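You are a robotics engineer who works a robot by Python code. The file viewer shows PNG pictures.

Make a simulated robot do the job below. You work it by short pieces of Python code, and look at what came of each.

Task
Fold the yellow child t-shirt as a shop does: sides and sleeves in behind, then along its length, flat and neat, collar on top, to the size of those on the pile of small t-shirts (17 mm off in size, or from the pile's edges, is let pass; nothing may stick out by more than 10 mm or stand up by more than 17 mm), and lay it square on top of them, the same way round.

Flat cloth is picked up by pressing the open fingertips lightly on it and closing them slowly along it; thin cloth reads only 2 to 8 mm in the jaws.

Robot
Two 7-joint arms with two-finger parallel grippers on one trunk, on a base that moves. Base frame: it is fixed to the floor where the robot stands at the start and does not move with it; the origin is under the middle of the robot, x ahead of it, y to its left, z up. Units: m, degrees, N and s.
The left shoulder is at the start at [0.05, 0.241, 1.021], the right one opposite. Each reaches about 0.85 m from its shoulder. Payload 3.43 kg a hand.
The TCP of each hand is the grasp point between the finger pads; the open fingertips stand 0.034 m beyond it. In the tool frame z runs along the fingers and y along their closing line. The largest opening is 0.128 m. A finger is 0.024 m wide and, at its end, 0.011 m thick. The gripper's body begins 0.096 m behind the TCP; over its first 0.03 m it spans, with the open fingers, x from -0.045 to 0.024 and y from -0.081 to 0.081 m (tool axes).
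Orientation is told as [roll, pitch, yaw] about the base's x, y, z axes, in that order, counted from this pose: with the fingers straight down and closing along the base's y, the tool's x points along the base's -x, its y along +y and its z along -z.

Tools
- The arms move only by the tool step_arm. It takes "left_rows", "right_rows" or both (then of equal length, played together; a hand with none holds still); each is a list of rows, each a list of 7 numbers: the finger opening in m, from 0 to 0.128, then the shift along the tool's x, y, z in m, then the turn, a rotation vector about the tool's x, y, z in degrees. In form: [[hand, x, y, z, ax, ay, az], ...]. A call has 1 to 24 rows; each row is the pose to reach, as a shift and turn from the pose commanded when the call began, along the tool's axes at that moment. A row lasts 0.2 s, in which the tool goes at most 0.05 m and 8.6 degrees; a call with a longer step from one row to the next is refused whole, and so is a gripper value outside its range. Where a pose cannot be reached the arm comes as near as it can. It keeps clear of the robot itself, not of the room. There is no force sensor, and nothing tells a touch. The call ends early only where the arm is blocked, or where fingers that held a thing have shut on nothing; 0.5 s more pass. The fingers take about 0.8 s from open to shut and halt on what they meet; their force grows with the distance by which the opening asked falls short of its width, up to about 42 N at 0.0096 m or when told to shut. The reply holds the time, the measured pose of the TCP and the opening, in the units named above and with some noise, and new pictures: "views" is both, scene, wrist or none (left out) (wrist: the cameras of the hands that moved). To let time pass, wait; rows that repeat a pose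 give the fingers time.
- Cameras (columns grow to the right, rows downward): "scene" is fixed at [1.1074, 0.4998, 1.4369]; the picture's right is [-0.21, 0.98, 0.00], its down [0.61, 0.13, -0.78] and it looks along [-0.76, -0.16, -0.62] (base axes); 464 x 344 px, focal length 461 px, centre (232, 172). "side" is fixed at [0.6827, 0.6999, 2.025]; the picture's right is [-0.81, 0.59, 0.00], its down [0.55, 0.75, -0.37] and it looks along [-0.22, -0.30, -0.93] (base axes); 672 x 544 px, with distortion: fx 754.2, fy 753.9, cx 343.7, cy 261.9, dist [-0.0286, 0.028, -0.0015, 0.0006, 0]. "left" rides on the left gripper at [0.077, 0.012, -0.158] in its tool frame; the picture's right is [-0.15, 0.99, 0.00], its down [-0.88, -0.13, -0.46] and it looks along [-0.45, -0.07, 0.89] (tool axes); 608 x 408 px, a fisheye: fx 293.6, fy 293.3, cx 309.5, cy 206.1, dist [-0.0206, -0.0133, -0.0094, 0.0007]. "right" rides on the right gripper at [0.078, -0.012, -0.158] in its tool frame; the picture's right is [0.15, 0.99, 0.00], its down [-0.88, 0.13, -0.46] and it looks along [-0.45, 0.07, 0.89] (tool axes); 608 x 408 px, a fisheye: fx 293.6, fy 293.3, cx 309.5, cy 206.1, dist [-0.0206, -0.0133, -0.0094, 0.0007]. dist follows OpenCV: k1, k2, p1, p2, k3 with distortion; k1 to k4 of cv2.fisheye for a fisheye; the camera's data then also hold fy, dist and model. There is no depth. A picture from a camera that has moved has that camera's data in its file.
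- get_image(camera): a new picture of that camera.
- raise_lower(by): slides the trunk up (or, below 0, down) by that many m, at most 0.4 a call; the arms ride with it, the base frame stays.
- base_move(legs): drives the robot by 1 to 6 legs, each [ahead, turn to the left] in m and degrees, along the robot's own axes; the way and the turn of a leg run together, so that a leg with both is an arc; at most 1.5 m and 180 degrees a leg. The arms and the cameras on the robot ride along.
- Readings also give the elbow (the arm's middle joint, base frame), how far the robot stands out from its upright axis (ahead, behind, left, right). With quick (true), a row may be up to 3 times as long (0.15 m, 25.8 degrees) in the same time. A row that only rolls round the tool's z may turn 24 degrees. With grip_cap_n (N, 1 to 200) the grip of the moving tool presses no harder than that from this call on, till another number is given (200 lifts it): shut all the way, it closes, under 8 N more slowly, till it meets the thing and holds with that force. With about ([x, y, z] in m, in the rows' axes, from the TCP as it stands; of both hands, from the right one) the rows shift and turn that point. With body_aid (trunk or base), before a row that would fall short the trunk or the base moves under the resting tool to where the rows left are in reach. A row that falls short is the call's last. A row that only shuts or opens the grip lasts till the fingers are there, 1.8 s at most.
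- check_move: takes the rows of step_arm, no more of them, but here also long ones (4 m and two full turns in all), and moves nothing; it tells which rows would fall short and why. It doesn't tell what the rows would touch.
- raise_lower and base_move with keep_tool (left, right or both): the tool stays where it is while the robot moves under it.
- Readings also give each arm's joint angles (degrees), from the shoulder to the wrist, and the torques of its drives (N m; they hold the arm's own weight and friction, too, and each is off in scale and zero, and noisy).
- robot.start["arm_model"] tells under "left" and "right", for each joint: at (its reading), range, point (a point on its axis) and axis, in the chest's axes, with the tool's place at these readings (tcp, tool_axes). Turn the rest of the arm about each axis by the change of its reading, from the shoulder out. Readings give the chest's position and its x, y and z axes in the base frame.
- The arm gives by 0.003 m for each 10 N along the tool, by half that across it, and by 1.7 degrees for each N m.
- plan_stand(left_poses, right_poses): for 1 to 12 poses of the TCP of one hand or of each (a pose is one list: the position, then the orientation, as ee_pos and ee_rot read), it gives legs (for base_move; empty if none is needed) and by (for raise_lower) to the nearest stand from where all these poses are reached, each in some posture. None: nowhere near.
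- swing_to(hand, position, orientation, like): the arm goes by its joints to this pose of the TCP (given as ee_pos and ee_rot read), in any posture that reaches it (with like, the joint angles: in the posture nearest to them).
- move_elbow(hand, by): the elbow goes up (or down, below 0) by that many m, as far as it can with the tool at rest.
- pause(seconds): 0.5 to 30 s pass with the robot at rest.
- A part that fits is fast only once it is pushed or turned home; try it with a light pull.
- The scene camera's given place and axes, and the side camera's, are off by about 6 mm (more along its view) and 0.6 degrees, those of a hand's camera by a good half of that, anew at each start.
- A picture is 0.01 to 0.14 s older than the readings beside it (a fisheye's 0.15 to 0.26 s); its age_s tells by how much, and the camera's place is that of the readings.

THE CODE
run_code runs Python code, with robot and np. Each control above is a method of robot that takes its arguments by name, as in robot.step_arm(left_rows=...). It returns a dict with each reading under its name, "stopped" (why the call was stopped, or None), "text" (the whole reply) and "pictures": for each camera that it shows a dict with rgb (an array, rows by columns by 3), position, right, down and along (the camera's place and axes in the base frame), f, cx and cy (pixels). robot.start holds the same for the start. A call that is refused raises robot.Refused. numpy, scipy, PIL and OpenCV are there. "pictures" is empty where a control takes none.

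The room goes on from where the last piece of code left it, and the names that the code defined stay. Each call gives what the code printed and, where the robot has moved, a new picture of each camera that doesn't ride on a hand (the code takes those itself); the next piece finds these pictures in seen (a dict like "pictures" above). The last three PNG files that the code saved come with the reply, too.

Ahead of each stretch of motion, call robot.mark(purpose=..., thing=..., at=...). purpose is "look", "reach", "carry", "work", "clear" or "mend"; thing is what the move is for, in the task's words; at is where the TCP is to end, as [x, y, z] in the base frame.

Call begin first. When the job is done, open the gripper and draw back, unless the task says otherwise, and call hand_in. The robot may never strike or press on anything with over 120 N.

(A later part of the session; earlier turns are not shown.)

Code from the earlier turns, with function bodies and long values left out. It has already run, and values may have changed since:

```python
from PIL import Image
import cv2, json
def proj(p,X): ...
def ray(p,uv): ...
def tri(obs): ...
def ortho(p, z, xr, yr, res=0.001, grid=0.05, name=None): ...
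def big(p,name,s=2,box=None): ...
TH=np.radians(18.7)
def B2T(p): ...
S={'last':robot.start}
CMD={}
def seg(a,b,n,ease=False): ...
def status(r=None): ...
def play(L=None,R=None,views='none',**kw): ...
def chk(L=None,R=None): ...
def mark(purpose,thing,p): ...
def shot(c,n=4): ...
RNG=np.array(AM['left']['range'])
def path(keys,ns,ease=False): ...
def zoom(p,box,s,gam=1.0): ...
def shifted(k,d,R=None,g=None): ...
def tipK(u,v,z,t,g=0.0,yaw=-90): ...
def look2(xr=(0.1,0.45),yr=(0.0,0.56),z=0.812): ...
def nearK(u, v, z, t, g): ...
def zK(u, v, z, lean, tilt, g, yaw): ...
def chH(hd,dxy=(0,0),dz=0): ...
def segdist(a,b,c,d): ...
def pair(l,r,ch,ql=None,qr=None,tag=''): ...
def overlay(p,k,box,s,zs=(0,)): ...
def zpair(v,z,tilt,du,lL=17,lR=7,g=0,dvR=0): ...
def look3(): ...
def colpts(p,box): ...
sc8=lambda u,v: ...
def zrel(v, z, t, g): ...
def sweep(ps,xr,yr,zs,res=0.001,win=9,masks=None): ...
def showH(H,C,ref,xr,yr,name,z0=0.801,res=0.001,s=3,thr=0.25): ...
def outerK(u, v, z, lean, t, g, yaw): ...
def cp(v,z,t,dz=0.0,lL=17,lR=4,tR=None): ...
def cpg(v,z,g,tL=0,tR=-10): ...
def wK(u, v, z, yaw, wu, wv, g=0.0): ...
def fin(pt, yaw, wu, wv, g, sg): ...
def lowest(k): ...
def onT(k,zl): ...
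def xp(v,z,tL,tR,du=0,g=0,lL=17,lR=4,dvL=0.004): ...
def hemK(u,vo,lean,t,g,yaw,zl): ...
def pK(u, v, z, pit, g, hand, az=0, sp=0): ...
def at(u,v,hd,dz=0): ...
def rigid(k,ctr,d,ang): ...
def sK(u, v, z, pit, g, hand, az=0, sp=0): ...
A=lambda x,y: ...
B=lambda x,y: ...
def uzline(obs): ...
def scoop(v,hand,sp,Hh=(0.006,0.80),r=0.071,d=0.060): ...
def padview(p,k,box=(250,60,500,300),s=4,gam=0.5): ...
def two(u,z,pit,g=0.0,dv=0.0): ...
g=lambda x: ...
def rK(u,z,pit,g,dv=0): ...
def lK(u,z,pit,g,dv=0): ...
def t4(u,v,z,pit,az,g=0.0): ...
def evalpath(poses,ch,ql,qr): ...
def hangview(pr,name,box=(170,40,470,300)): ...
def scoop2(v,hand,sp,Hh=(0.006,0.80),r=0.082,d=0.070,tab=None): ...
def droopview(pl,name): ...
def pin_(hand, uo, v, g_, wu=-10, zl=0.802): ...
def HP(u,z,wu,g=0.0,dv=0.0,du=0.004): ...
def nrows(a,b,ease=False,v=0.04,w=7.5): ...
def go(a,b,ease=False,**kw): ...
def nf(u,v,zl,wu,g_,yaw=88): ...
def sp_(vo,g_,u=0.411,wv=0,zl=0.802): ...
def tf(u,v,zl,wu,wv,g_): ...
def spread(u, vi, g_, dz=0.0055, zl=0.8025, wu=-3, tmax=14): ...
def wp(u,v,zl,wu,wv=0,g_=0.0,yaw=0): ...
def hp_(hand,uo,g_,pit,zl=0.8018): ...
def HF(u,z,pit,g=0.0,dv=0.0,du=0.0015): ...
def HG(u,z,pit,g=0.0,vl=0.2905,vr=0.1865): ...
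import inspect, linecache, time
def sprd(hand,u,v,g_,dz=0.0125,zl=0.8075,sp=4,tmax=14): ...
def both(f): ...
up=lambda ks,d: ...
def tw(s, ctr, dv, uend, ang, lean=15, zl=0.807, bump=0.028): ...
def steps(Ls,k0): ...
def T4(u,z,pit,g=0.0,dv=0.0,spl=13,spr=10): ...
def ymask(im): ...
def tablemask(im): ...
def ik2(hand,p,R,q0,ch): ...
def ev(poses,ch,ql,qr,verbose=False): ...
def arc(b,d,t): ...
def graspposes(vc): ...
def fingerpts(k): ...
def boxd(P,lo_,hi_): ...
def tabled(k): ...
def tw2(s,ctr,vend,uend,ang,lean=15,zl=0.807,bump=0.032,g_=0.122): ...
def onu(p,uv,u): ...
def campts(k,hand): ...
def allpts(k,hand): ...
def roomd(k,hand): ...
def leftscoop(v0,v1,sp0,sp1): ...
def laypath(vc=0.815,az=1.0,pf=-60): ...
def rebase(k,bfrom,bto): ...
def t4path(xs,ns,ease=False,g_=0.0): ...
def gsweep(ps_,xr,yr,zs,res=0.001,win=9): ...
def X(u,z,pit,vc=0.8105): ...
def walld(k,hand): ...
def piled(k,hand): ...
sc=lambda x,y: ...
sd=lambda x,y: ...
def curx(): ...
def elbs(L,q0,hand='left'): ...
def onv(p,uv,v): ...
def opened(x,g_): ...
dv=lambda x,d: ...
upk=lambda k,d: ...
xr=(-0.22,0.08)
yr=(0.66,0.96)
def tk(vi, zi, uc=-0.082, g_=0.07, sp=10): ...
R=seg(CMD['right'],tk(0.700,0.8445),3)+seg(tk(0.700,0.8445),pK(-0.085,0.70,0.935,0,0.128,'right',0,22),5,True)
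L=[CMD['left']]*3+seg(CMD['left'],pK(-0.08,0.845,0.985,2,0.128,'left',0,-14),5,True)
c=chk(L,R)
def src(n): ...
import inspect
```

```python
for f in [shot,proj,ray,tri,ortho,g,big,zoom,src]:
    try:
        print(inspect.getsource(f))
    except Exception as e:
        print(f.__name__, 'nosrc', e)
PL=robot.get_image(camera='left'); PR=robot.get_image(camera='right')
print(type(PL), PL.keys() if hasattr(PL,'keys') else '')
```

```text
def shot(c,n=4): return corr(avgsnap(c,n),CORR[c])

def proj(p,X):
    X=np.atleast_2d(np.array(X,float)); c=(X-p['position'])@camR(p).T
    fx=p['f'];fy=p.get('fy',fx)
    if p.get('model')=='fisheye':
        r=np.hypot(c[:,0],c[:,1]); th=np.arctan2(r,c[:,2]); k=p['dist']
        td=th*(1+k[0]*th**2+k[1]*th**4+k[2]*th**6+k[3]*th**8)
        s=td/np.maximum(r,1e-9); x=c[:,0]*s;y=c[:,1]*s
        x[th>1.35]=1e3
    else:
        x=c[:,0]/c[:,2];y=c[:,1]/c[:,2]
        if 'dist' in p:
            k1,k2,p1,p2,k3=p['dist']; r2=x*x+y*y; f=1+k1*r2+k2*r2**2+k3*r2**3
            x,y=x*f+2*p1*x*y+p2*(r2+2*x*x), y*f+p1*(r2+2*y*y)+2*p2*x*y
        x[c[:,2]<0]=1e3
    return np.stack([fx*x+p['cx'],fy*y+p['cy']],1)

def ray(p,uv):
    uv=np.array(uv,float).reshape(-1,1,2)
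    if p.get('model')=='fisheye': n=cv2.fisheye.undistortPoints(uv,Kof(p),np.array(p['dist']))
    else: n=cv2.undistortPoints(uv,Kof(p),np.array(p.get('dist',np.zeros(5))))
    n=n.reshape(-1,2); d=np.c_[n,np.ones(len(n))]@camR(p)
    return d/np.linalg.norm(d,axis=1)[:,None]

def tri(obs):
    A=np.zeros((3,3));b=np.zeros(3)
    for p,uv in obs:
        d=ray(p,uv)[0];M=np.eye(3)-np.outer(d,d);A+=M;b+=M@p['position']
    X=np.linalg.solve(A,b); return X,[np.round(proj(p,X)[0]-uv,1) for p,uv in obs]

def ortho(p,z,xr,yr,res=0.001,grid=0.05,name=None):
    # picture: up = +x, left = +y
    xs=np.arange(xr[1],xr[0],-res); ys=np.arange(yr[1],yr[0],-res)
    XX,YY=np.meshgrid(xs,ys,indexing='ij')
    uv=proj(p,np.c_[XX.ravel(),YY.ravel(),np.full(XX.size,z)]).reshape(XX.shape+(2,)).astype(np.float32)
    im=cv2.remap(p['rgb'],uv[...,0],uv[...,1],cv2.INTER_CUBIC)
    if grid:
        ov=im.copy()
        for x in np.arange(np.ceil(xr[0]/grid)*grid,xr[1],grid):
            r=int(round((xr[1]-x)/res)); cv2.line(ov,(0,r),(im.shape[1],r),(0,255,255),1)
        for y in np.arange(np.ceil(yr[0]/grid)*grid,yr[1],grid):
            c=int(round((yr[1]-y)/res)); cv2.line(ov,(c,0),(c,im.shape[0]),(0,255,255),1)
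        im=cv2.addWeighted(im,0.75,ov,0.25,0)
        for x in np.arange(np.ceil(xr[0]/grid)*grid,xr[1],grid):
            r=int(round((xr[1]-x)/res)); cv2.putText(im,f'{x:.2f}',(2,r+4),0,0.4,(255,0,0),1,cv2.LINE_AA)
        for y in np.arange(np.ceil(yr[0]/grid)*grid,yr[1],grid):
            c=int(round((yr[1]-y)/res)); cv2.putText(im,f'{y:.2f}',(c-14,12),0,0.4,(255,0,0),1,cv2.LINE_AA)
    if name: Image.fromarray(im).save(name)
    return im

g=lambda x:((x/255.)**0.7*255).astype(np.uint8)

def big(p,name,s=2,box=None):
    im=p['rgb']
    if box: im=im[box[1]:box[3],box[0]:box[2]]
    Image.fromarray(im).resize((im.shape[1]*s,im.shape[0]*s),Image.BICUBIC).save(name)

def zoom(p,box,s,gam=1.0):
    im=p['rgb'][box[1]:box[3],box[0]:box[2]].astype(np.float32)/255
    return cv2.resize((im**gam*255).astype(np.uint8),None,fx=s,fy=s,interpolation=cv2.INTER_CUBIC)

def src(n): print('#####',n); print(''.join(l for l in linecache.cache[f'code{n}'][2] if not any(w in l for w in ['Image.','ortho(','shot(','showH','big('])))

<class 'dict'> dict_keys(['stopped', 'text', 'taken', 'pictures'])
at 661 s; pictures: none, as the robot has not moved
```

```python
PL=shot('left'); PR=shot('right')
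Image.fromarray(np.hstack([cv2.resize(g(PL['rgb']),None,fx=1.6,fy=1.6,interpolation=cv2.INTER_CUBIC),cv2.resize(g(PR['rgb']),None,fx=1.6,fy=1.6,interpolation=cv2.INTER_CUBIC)])).save('a.png')
import linecache
ks=sorted([int(k[4:]) for k in linecache.cache if k.startswith('code') and k[4:].isdigit()]); print(ks[-5:])
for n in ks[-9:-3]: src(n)
```

```text
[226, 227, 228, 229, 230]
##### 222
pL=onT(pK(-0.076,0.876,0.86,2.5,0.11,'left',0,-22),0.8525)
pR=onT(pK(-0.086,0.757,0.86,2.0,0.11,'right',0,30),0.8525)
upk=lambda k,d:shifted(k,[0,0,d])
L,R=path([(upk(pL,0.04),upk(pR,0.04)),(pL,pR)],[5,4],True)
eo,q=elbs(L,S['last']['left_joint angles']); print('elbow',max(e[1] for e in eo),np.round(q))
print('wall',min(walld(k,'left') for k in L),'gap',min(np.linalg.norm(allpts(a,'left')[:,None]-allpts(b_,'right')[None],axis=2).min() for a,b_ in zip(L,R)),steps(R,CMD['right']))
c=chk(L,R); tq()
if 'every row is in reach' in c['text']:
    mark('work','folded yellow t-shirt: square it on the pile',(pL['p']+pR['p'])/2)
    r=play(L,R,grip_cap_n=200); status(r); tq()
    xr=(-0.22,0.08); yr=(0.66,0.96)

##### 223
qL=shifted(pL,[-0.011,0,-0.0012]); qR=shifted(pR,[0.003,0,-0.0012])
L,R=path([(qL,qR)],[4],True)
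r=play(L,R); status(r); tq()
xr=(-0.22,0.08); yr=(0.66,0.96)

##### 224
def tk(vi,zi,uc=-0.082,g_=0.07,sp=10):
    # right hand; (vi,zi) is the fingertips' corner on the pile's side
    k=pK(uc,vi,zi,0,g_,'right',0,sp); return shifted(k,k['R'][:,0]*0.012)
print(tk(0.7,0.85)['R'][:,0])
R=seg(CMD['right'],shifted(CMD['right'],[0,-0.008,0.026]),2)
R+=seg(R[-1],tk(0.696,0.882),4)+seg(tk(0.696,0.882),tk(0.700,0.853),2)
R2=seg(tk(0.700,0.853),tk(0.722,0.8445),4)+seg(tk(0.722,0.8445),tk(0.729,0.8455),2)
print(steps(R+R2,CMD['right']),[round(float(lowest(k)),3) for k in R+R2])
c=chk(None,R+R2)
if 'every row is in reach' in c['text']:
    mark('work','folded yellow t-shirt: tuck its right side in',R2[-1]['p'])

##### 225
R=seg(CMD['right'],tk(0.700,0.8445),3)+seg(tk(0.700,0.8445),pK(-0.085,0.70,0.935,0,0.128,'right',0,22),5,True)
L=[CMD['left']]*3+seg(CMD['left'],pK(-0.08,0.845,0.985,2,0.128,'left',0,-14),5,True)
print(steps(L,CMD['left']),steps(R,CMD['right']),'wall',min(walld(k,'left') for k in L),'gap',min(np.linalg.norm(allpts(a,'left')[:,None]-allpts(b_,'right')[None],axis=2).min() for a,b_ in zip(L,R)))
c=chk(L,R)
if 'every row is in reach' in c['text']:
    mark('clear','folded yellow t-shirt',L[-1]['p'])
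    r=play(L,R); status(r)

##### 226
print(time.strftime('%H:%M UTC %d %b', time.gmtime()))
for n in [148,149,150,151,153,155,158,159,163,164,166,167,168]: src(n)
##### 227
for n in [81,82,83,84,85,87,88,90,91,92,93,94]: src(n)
at 661 s; pictures: a.png
```

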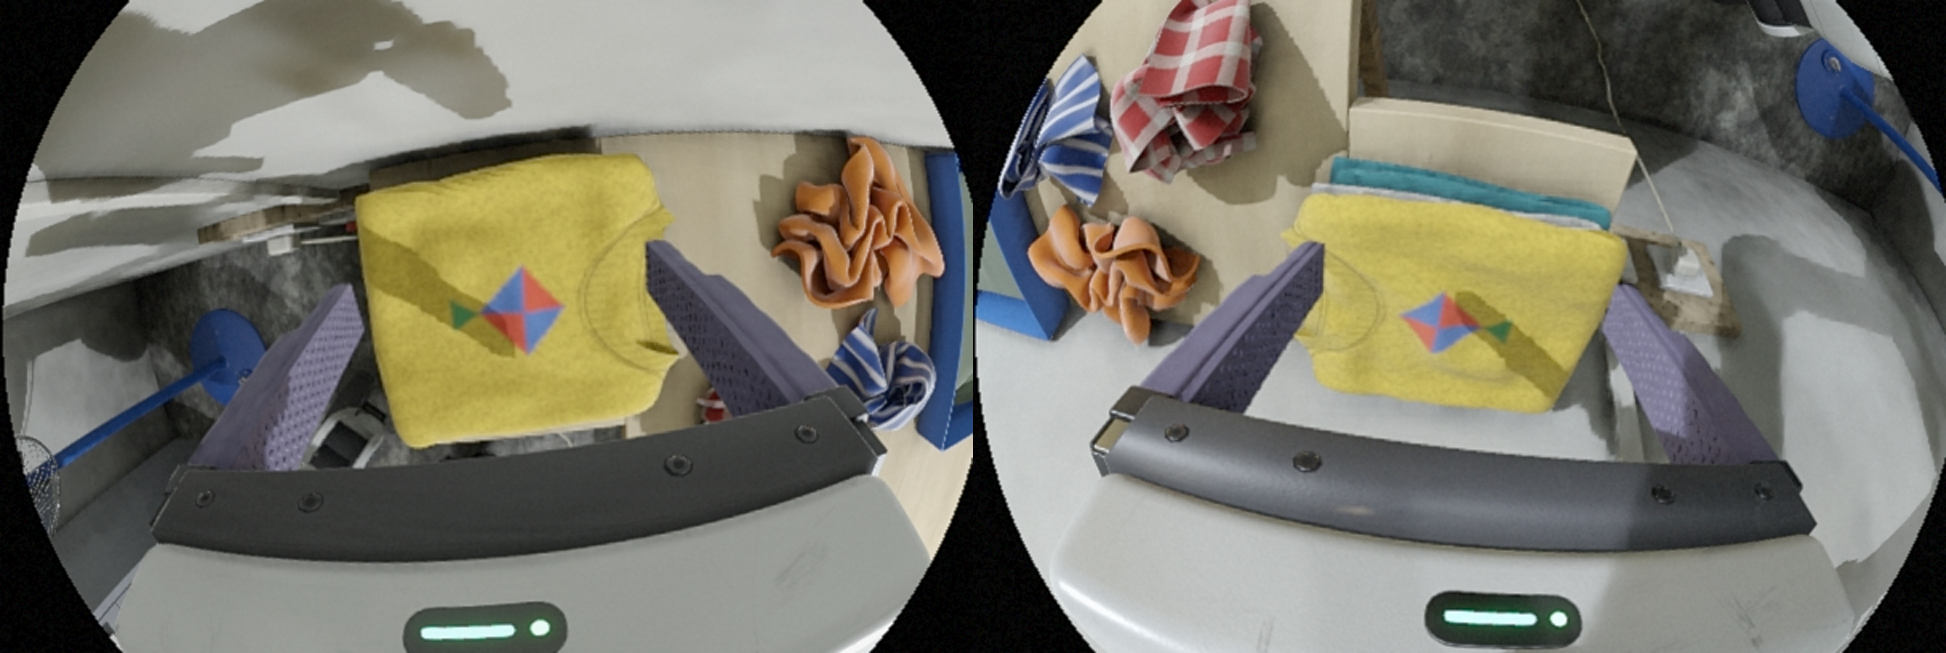

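```python
import os,glob
print(os.getcwd(), sorted(glob.glob('*.png')))
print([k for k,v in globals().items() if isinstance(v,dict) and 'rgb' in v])
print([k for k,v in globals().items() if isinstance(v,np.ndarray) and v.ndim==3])
print(S.keys())
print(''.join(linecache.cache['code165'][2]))
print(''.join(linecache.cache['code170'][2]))
```

```text
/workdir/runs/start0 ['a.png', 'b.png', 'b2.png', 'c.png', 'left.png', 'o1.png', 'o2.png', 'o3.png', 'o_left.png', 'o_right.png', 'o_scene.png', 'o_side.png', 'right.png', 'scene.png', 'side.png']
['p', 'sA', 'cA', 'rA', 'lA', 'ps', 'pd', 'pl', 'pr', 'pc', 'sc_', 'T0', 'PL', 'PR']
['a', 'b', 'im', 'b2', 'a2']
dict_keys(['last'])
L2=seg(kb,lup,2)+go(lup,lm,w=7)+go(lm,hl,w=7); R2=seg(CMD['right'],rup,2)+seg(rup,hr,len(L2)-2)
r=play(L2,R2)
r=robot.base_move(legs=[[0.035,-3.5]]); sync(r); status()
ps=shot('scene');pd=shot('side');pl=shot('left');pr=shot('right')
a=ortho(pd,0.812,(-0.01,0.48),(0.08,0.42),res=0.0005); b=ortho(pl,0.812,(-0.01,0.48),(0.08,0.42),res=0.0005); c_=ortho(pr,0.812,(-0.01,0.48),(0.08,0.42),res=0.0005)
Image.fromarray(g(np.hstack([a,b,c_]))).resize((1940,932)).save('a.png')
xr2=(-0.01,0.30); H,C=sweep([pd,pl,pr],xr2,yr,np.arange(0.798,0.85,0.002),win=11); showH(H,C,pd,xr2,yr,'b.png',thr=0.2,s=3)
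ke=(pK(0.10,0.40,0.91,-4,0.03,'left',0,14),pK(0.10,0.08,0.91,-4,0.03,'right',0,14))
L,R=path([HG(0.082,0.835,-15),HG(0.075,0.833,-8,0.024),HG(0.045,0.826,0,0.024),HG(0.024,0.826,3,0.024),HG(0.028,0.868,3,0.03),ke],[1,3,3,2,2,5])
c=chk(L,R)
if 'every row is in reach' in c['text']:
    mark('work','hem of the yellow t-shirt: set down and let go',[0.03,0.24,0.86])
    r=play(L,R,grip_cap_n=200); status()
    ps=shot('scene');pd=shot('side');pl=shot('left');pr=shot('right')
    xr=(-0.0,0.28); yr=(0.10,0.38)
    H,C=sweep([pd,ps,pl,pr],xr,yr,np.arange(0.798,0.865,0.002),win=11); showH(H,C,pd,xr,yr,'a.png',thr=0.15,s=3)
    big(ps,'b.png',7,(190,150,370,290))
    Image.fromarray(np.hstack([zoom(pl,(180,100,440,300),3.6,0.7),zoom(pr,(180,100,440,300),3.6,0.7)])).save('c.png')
at 661 s; pictures: none, as the robot has not moved
```

```python
xr=(-0.22,0.08); yr=(0.66,0.96)
Image.fromarray(g(np.hstack([ortho(p_,0.864,xr,yr,res=0.00033,grid=0.02) for p_ in (PL,PR)]))).save('a.png')
H,C=sweep([PL,PR],(-0.21,0.06),(0.68,0.94),np.arange(0.835,0.895,0.001),win=11); showH(H,C,PL,(-0.21,0.06),(0.68,0.94),'b.png',z0=0.843,thr=0.2,s=3)
```

```text
at 661 s; pictures: a.png, b.png
```

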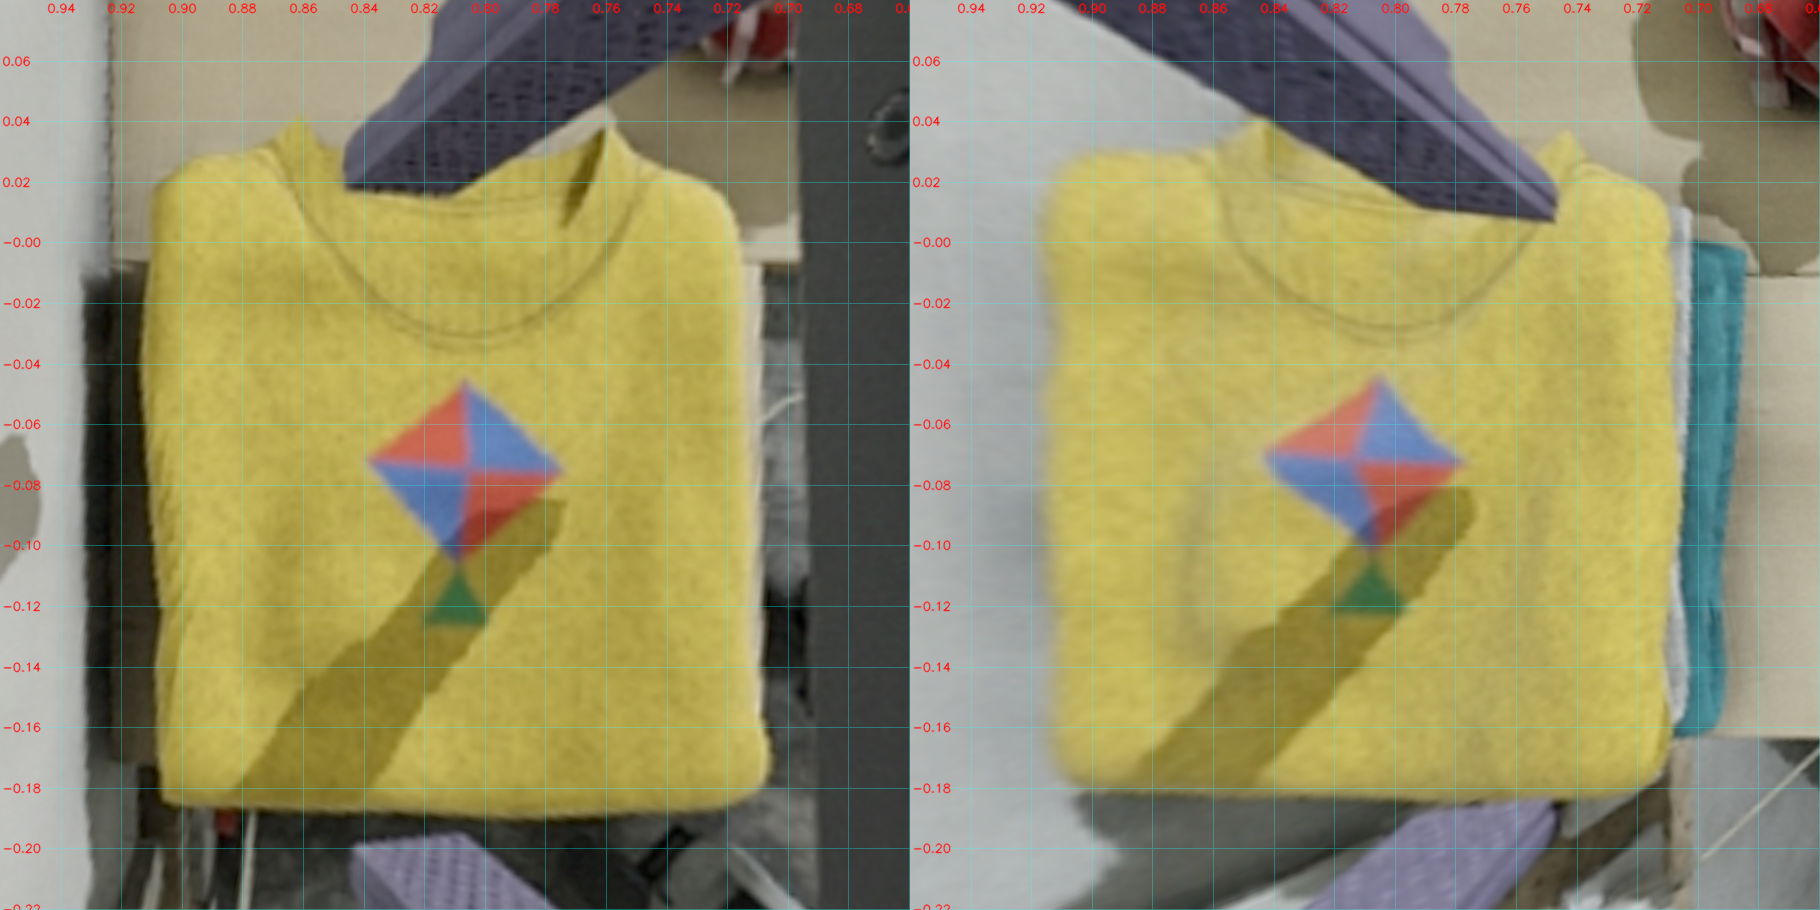

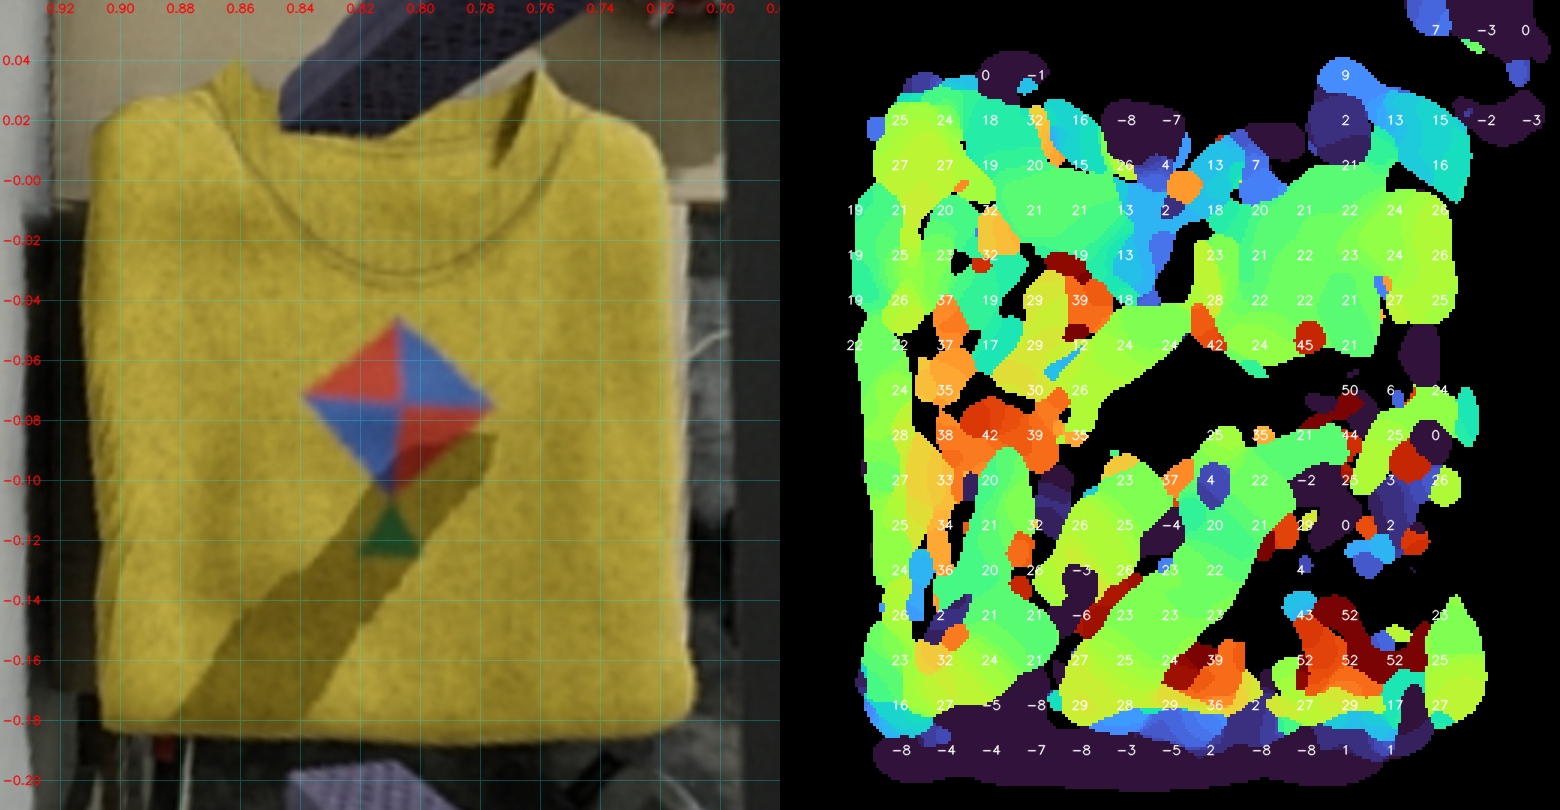

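```python
def hgap(L,R): return min(np.linalg.norm(allpts(a,'left')[:,None]-allpts(b_,'right')[None],axis=2).min() for a,b_ in zip(L,R))
def ductd(k,hand='left'): return boxd(allpts(k,hand),(-0.292,0.921,0.0),(-0.263,0.94,2.0))
def PP(u,z,pit,g_,vl=0.845,vr=0.748,spl=-15,spr=22,dul=0.002): return sK(u+dul,vl,z,pit,g_,'left',0,spl),sK(u,vr,z,pit,g_,'right',0,spr)
for pit in (-30,-40,-48):
  for spl,spr in ((-15,20),(-17,26)):
    keys=[PP(-0.208,0.895,pit+6,0.07,spl=spl,spr=spr),PP(-0.203,0.842,pit,0.062,spl=spl,spr=spr),PP(-0.176,0.853,pit,0.012,spl=spl,spr=spr)]
    L,R=path(keys,[7,3,4])
    eo,q=elbs(L,S['last']['left_joint angles']); eo2,q2=elbs(R,S['last']['right_joint angles'],'right')
    print(pit,spl,spr,'elb',max(e[1] for e in eo),np.round(q),np.round(q2),'wall',round(min(walld(k,'left') for k in L),3),'duct',round(min(ductd(k) for k in L),3),'gap',round(hgap(L,R),3))
    c=chk(L,R)
print(RNG)
```

```text
-30 -15 20 elb 0.848 [ 57.  46. -76. 112.  41. -66. -65.] [ 71.  -6. -99.  91.  38. -97.  52.] wall 0.028 duct 0.019 gap 0.015
every row is in reach
-30 -17 26 elb 0.848 [ 58.  45. -77. 112.  38. -67. -62.] [ 68.  -2. -99.  97.  30. -96.  52.] wall 0.029 duct 0.026 gap 0.024
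every row is in reach
-40 -15 20 elb 0.847 [ 48.  51. -71. 115.  32. -54. -62.] [  74.  -13. -107.   86.   38. -101.   55.] wall 0.028 duct 0.018 gap 0.015
every row is in reach
-40 -17 26 elb 0.847 [ 48.  50. -73. 116.  28. -56. -59.] [  73.  -10. -108.   92.   31.  -99.   57.] wall 0.029 duct 0.024 gap 0.024
every row is in reach
-48 -15 20 elb 0.845 [ 40.  54. -67. 116.  24. -44. -58.] [  72.  -19. -112.   81.   35. -105.   55.] wall 0.028 duct 0.018 gap 0.015
right hand would fall short: row 9, 10, 11, 12, 13, 14 (row 9: the arm would meet the robot's body; short by 0.007 m and 1.0 degrees; another posture of the arm reaches the last pose; with body_aid the robot looks for a place from which the rows are in reach)
-48 -17 26 elb 0.845 [ 40.  53. -69. 117.  19. -46. -54.] [  72.  -15. -112.   88.   29. -104.   57.] wall 0.029 duct 0.023 gap 0.024
every row is in reach
[[ -66.  170.]
 [ -23.  147.]
 [-147.  147.]
 [   2.  144.]
 [-164.  164.]
 [-115.  115.]
 [-172.  172.]]
at 661 s; pictures: scene, side
```

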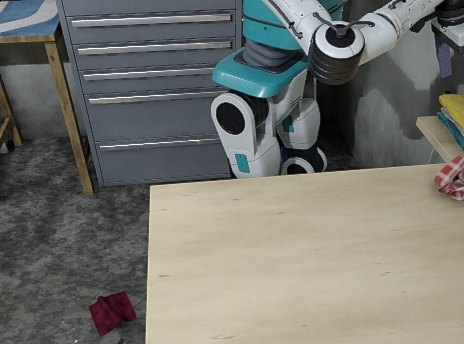

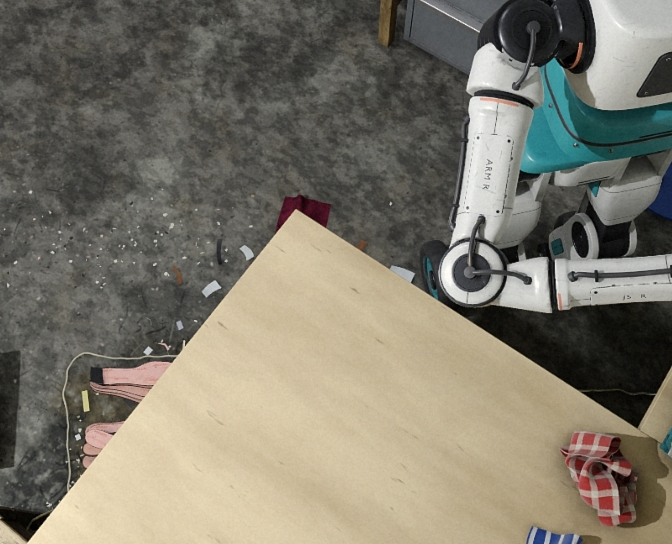

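```python
def PP(u,z,pit,g_,vl=0.843,vr=0.750,spl=-17,spr=26,dul=0.002): return sK(u+dul,vl,z,pit,g_,'left',0,spl),sK(u,vr,z,pit,g_,'right',0,spr)
L,R=path([PP(-0.206,0.888,-30,0.068)],[9],True)
print(steps(L,CMD['left']),steps(R,CMD['right']),'gap',hgap(L,R),'pile',[round(float(min(boxd(fingerpts(a),(-0.19,0.71,0.8),(0.04,0.912,0.875)),boxd(fingerpts(b_),(-0.19,0.71,0.8),(0.04,0.912,0.875)))),3) for a,b_ in zip(L,R)])
eo,q=elbs(L,S['last']['left_joint angles']); print(eo)
c=chk(L,R)
if 'every row is in reach' in c['text'] and max(e[1] for e in eo)<0.85:
    mark('mend','folded yellow t-shirt: take it by the fold end to narrow its side folds',(L[-1]['p']+R[-1]['p'])/2)
    r=play(L,R,grip_cap_n=200); status(r)
    pl=shot('left');pr=shot('right')
    Image.fromarray(np.hstack([zoom(pl,(0,0,608,408),1.6,0.7),zoom(pr,(0,0,608,408),1.6,0.7)])).save('a.png')
    xr=(-0.24,0.06); yr=(0.66,0.96)
    Image.fromarray(g(np.hstack([ortho(p_,0.858,xr,yr,res=0.00033,grid=0.02) for p_ in (pl,pr)]))).save('b.png')
```

```text
(np.float64(0.02000557463435102), np.float64(4.575606005545162)) (np.float64(0.017397545974845812), np.float64(4.308326046776382)) gap 0.019936260475446152 pile [0.053, 0.045, 0.036, 0.028, 0.02, 0.016, 0.014, 0.014, 0.016]
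[[-0.384, 0.799, 1.192], [-0.406, 0.814, 1.187], [-0.433, 0.827, 1.175], [-0.463, 0.838, 1.162], [-0.495, 0.845, 1.149], [-0.526, 0.849, 1.138], [-0.554, 0.849, 1.13], [-0.577, 0.848, 1.124], [-0.593, 0.846, 1.12]]
every row is in reach
left T [-0.19    0.8333  0.9328] err [ 0.8  0.2 -0.4] rpy [ 31.1  14.6 -81.2] w 0.068 q [55.5, 45.1, -66.6, 117.0, 42.0, -75.8, -66.7] elb [-0.5925  0.8351  1.092 ]
right T [-0.1923  0.7347  0.9317] err [-0.5 -0.4  0.2] rpy [-32.5 -22.4 103.4] w 0.0677 q [67.5, -3.1, -90.3, 99.7, 29.7, -103.4, 47.0] elb [-0.0481  0.466   1.099 ]
t 662.9 base T [-0.4249  0.3558] 48.3 chest z 1.2172 out [0.57, 0.28, 0.52, 0.3] stopped None
at 663 s; pictures: scene, side, a.png, b.png
```

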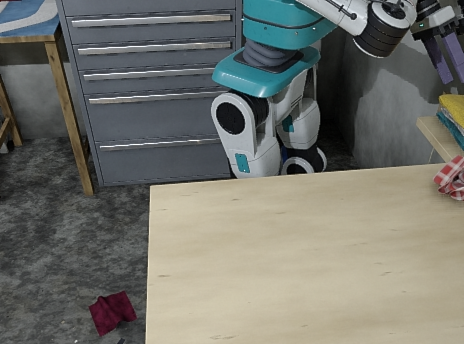

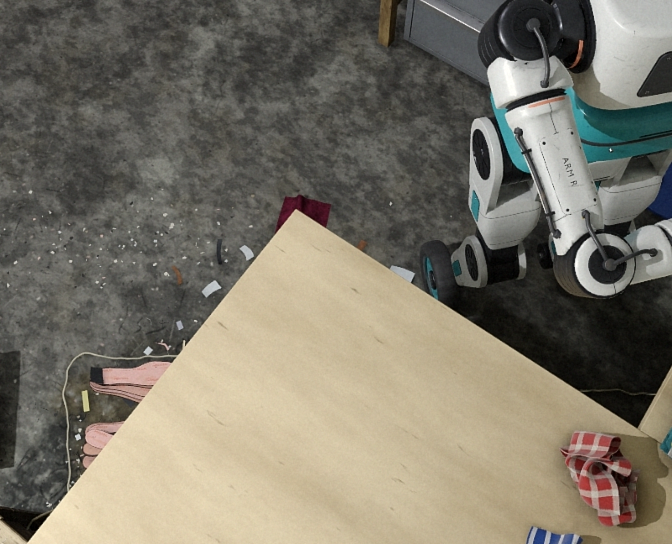

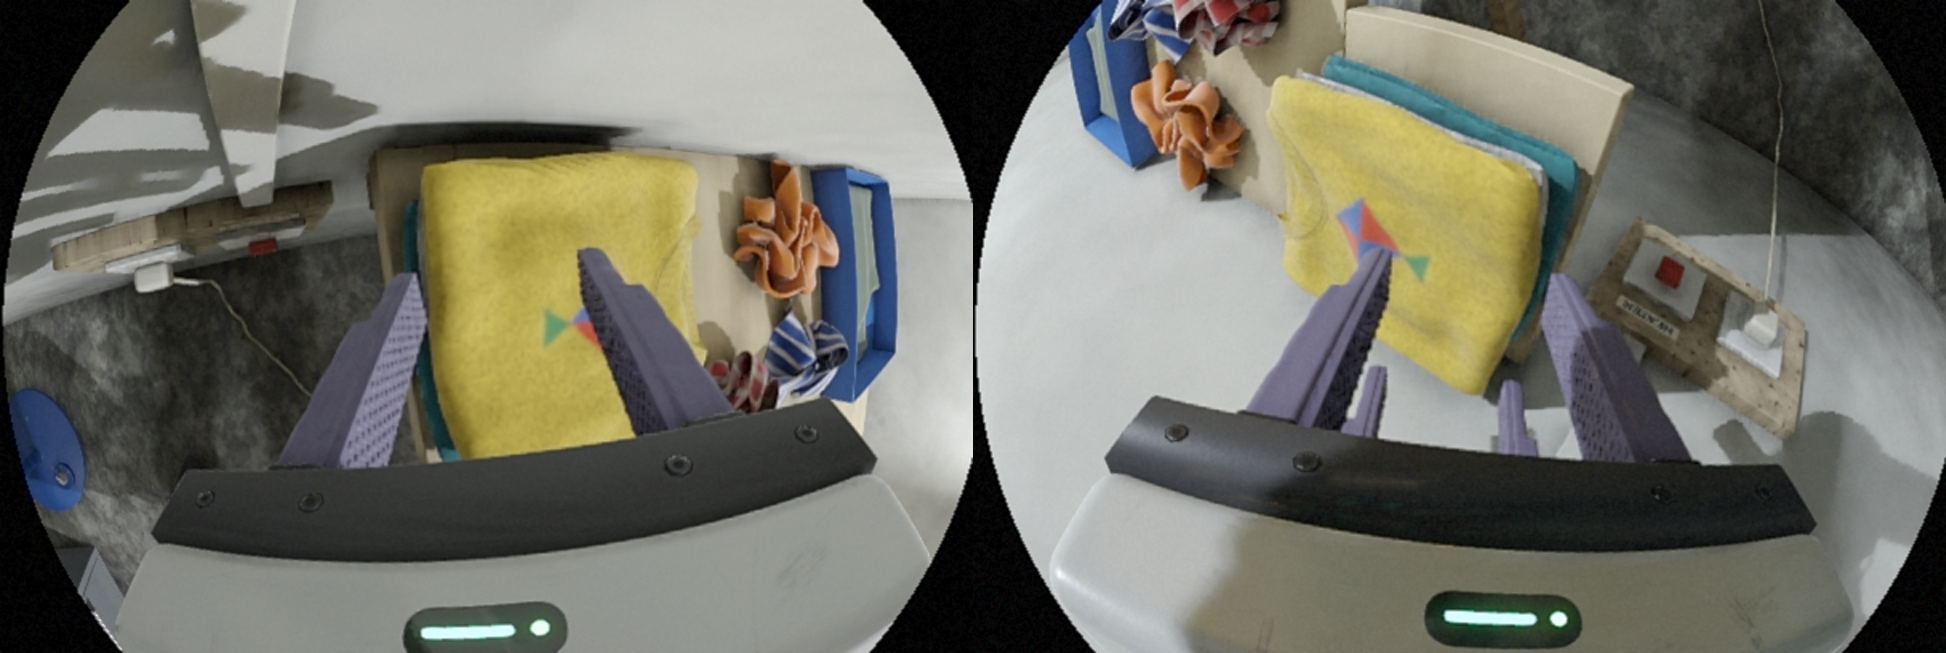

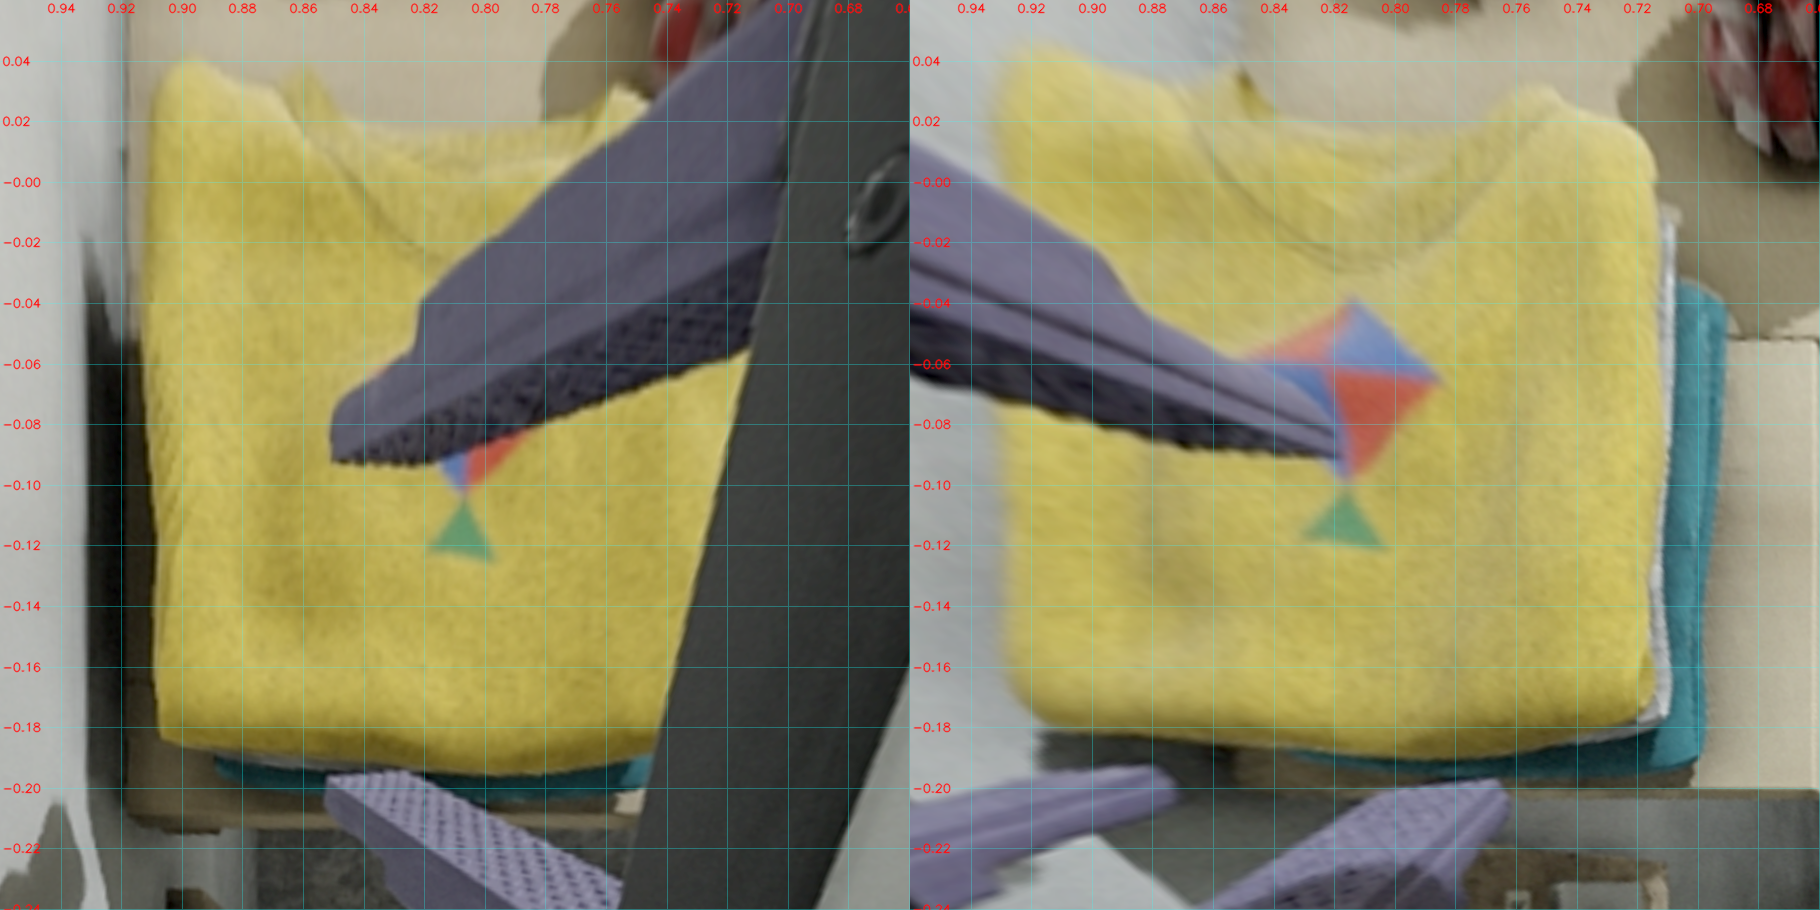

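```python
keys=[PP(-0.202,0.843,-22,0.058),PP(-0.191,0.8445,-27,0.043),PP(-0.181,0.849,-32,0.029),PP(-0.172,0.8545,-36,0.018)]
L,R=path(keys[:1],[4],True); a,b_=L[-1],R[-1]
for (l,r_) in keys[1:]:
    L+=seg(a,l,2);R+=seg(b_,r_,2);a,b_=l,r_
pb=lambda k:boxd(fingerpts(k),(-0.182,0.724,0.8),(0.03,0.9,0.841))
print(steps(L,CMD['left']),steps(R,CMD['right']),'gap',hgap(L,R),'pile',[round(float(min(pb(a),pb(b_))),3) for a,b_ in zip(L,R)],'duct',min(ductd(k) for k in L))
eo,q=elbs(L,S['last']['left_joint angles']); print(max(e[1] for e in eo))
c=chk(L,R)
def shut(hands,cap=10):
    a={h+'_rows':[[0.0,0,0,0,0,0,0]] for h in hands}
    r=robot.step_arm(**a,grip_cap_n=cap); S['last']=r
    for h in hands: CMD[h]['g']=0.0
    return r
if 'every row is in reach' in c['text'] and max(e[1] for e in eo)<0.85:
    r=play(L,R,grip_cap_n=200); print(r['left_gripper_width'],r['right_gripper_width'])
    if not r['stopped']: r=shut(['left','right'])
    status(r)
    pl=shot('left');pr=shot('right')
    Image.fromarray(np.hstack([zoom(pl,(150,50,470,310),3,0.7),zoom(pr,(150,50,470,310),3,0.7)])).save('a.png')
```

```text
(np.float64(0.014924957393622193), np.float64(2.500000000000001)) (np.float64(0.01495276228609461), np.float64(2.500000000000004)) gap 0.019907335319300862 pile [0.039, 0.028, 0.019, 0.017, 0.011, 0.005, 0.002, 0.004, 0.001, 0.003] duct 0.02793073661553036
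0.834
every row is in reach
0.0182 0.0178
left T [-0.1816  0.8326  0.8868] err [ 0.2 -0.5  0.7] rpy [ 37.4  13.6 -79.7] w 0.0066 q [47.8, 46.0, -68.4, 114.6, 31.9, -63.5, -63.5] elb [-0.6097  0.822   1.069 ]
right T [-0.1831  0.7352  0.8851] err [-0.5  0.1  0.6] rpy [-38.9 -21.1 105.8] w 0.0073 q [64.5, -4.4, -97.8, 94.5, 22.9, -101.0, 48.3] elb [-0.0592  0.4645  1.082 ]
t 666.5 base T [-0.4249  0.3558] 48.3 chest z 1.217 out [0.55, 0.28, 0.52, 0.3] stopped None
at 667 s; pictures: scene, side, a.png
```

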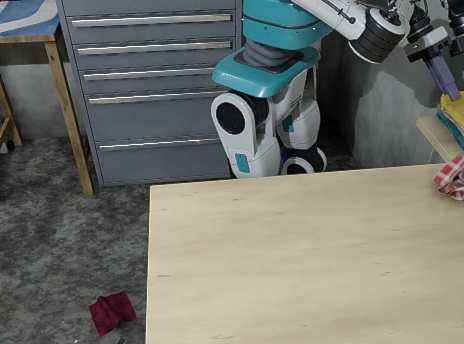

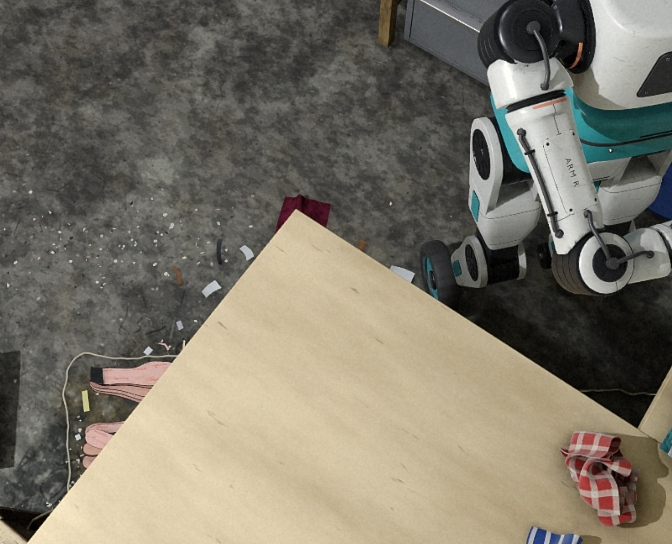

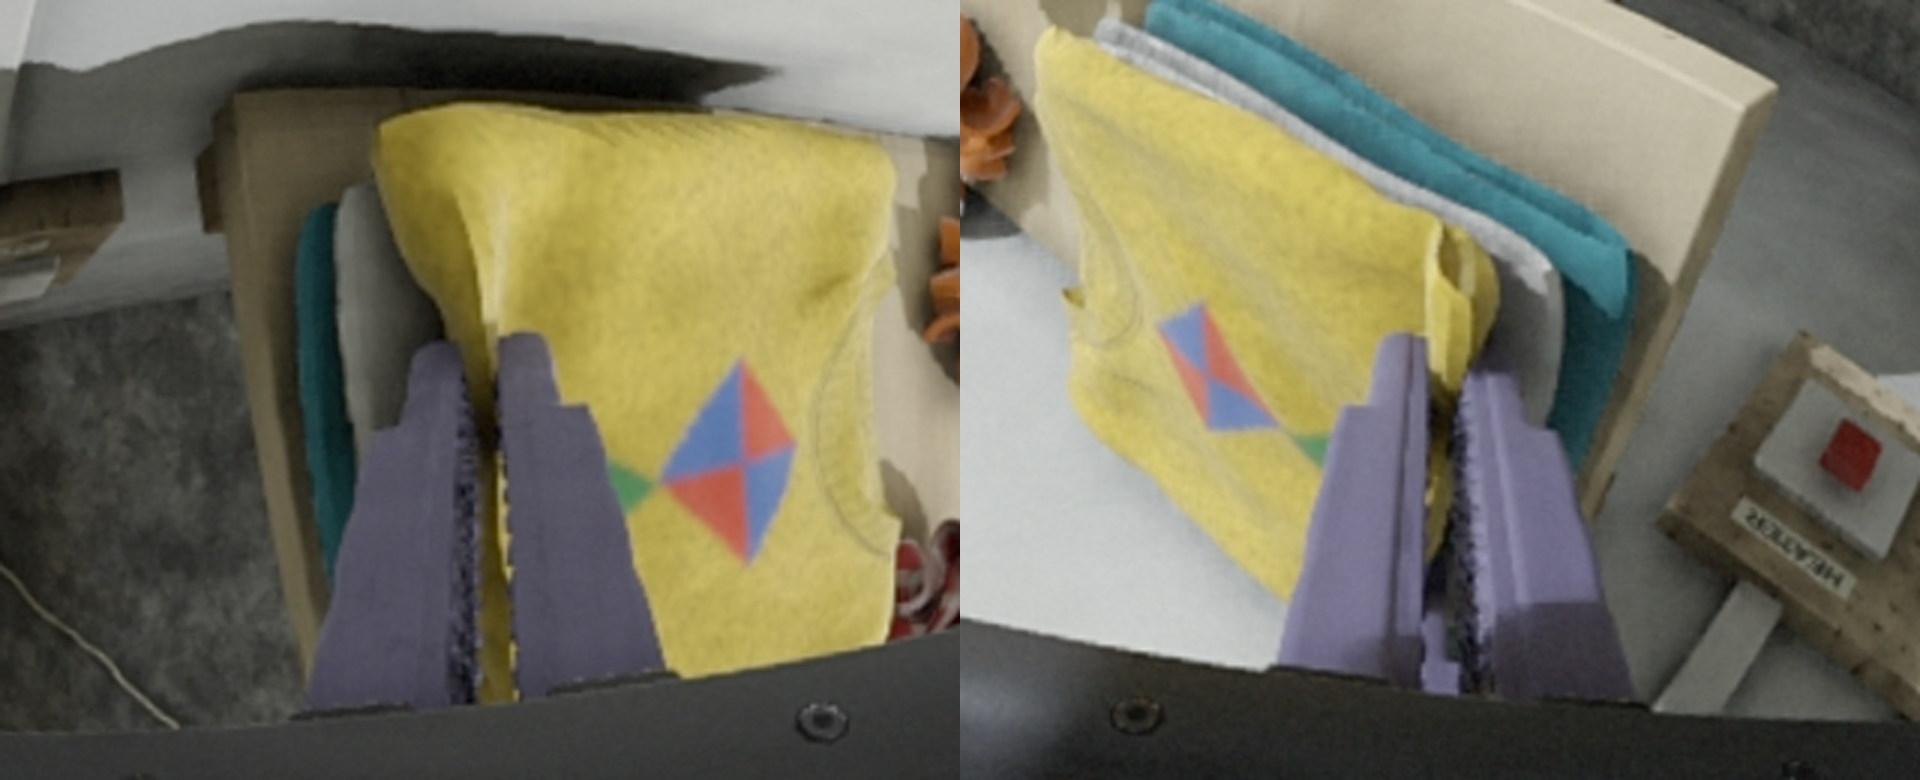

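```python
tip=lambda k:k['p']+k['R'][:,2]*0.034
print(tip(CMD['left']),tip(CMD['right']))
HS=0.0465
def Q(u,v,z,pit,az,spl,spr,g_=0.0):
    a=np.radians(az); lat=np.array([-np.sin(a),np.cos(a)]); fw=np.array([np.cos(a),np.sin(a)])
    l=np.array([u,v])+HS*lat+0.001*fw; r_=np.array([u,v])-HS*lat-0.001*fw
    return pK(l[0],l[1],z,pit,g_,'left',az,spl),pK(r_[0],r_[1],z,pit,g_,'right',az,spr)
def Qpath(xs,ns,ease=False,g_=0.0):
    L=[];R=[]
    for a,b_,n in zip(xs,xs[1:],ns):
        for i in range(1,n+1):
            s=i/n
            if ease: s=0.5*s+0.5*(0.5-0.5*np.cos(np.pi*s))
            l,r_=Q(*(np.array(a)+(np.array(b_)-np.array(a))*s),g_=g_); L.append(l);R.append(r_)
    return L,R
x0=[-0.1637,0.7965,0.8598,-36,0,-17,26]
xs=[x0,[-0.15,0.7965,0.90,-34,0,-17,26],[-0.11,0.795,0.97,-28,0,-17,26],[-0.06,0.79,1.035,-24,0,-17,28],[-0.03,0.78,1.095,-24,0,-17,30]]
L,R=Qpath(xs,[3,4,4,4])
print(steps(L,CMD['left']),steps(R,CMD['right']),'gap',hgap(L,R),'wall',min(walld(k,'left') for k in L),'duct',min(ductd(k) for k in L))
eo,q=elbs(L,S['last']['left_joint angles']); print(eo,np.round(q)); print(elbs(R,S['last']['right_joint angles'],'right')[1].round())
c=chk(L,R)
def bnow():
    b=S['last']['robot x, y, heading']; bT=B2T([b[0],b[1],0]); return (bT[0],bT[1],b[2]-np.degrees(TH))
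bn=bnow(); hd=np.radians(bn[2])
xc=[bn[0]+0.33*np.cos(hd),bn[1]+0.33*np.sin(hd),1.075,-12,bn[2],12,12]
xm=[-0.09,0.69,1.10,-20,20,-6,22]
L2,R2=Qpath([xs[-1],xm,xc],[6,8])
print(xc,steps(L2,L[-1]),steps(R2,R[-1]),'gap',hgap(L2,R2))
eo,q=elbs(L+L2,S['last']['left_joint angles']); print(eo[15:],np.round(q))
c=chk(L+L2,R+R2)
```

```text
[-0.1627  0.843   0.8598] [-0.1647  0.75    0.8598]
(np.float64(0.02105461845422732), np.float64(1.5000000000000098)) (np.float64(0.02098646881053598), np.float64(1.5000000000000067)) gap 0.01991045206491651 wall 0.03993073661553037 duct 0.02793073661553036
[[-0.602, 0.825, 1.073], [-0.593, 0.828, 1.078], [-0.585, 0.831, 1.083], [-0.566, 0.835, 1.09], [-0.547, 0.838, 1.098], [-0.529, 0.839, 1.107], [-0.51, 0.84, 1.118], [-0.491, 0.838, 1.128], [-0.472, 0.836, 1.139], [-0.454, 0.832, 1.151], [-0.436, 0.827, 1.164], [-0.427, 0.824, 1.173], [-0.417, 0.82, 1.183], [-0.408, 0.815, 1.193], [-0.399, 0.811, 1.204]] [ 86.  12. -62.  81.  57. -97. -76.]
[ 93.  23. -76. 108.  60. -94.  32.]
every row is in reach
[np.float64(-0.20542372393805564), np.float64(0.6022190948621422), 1.075, -12, np.float64(48.3), 12, 12] (np.float64(0.02114064578537546), np.float64(3.889593210459627)) (np.float64(0.016225193580586675), np.float64(3.627866268841185)) gap 0.031263421010100004
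[[-0.403, 0.814, 1.212], [-0.409, 0.817, 1.224], [-0.415, 0.82, 1.236], [-0.42, 0.822, 1.249], [-0.425, 0.823, 1.26], [-0.43, 0.824, 1.269], [-0.439, 0.828, 1.272], [-0.449, 0.832, 1.273], [-0.458, 0.836, 1.272], [-0.467, 0.84, 1.269], [-0.476, 0.843, 1.266], [-0.486, 0.847, 1.264], [-0.496, 0.85, 1.261], [-0.506, 0.853, 1.259]] [ 97.  33. -71. 131.  97. -93.   8.]
every row is in reach
at 667 s; pictures: scene, side
```

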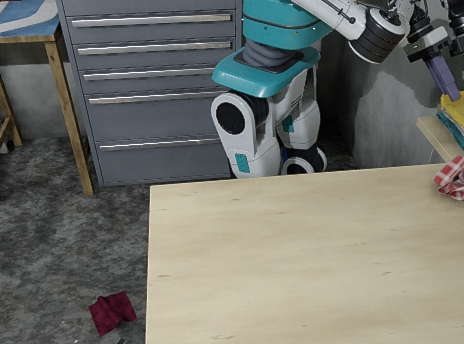

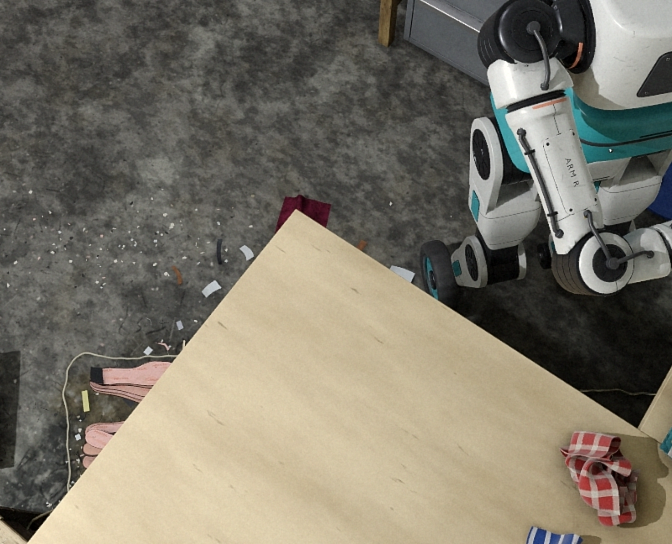

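```python
mark('mend','folded yellow t-shirt: lift it off the pile and take it to the table',(L[-1]['p']+R[-1]['p'])/2)
r=play(L,R,grip_cap_n=10); status(r)
pl=shot('left');pr=shot('right');ps=shot('scene')
Image.fromarray(np.hstack([zoom(pl,(0,0,608,408),1.6,0.7),zoom(pr,(0,0,608,408),1.6,0.7)])).save('a.png')
```

```text
left T [-0.0422  0.8169  1.1252] err [-0.   0.3  0.5] rpy [ 25.3  15.7 -82.6] w 0.0066 q [85.4, 11.7, -61.8, 81.0, 56.4, -97.4, -75.4] elb [-0.3991  0.8108  1.202 ]
right T [-0.0433  0.7165  1.122 ] err [-0.3 -0.   0.1] rpy [-27.1 -27.1 102.8] w 0.0069 q [82.9, 19.9, -64.9, 108.1, 52.4, -103.0, 26.3] elb [0.053  0.3906 1.189 ]
t 670.1 base T [-0.4249  0.3558] 48.3 chest z 1.2173 out [0.63, 0.28, 0.36, 0.39] stopped None
at 671 s; pictures: scene, side, a.png
```

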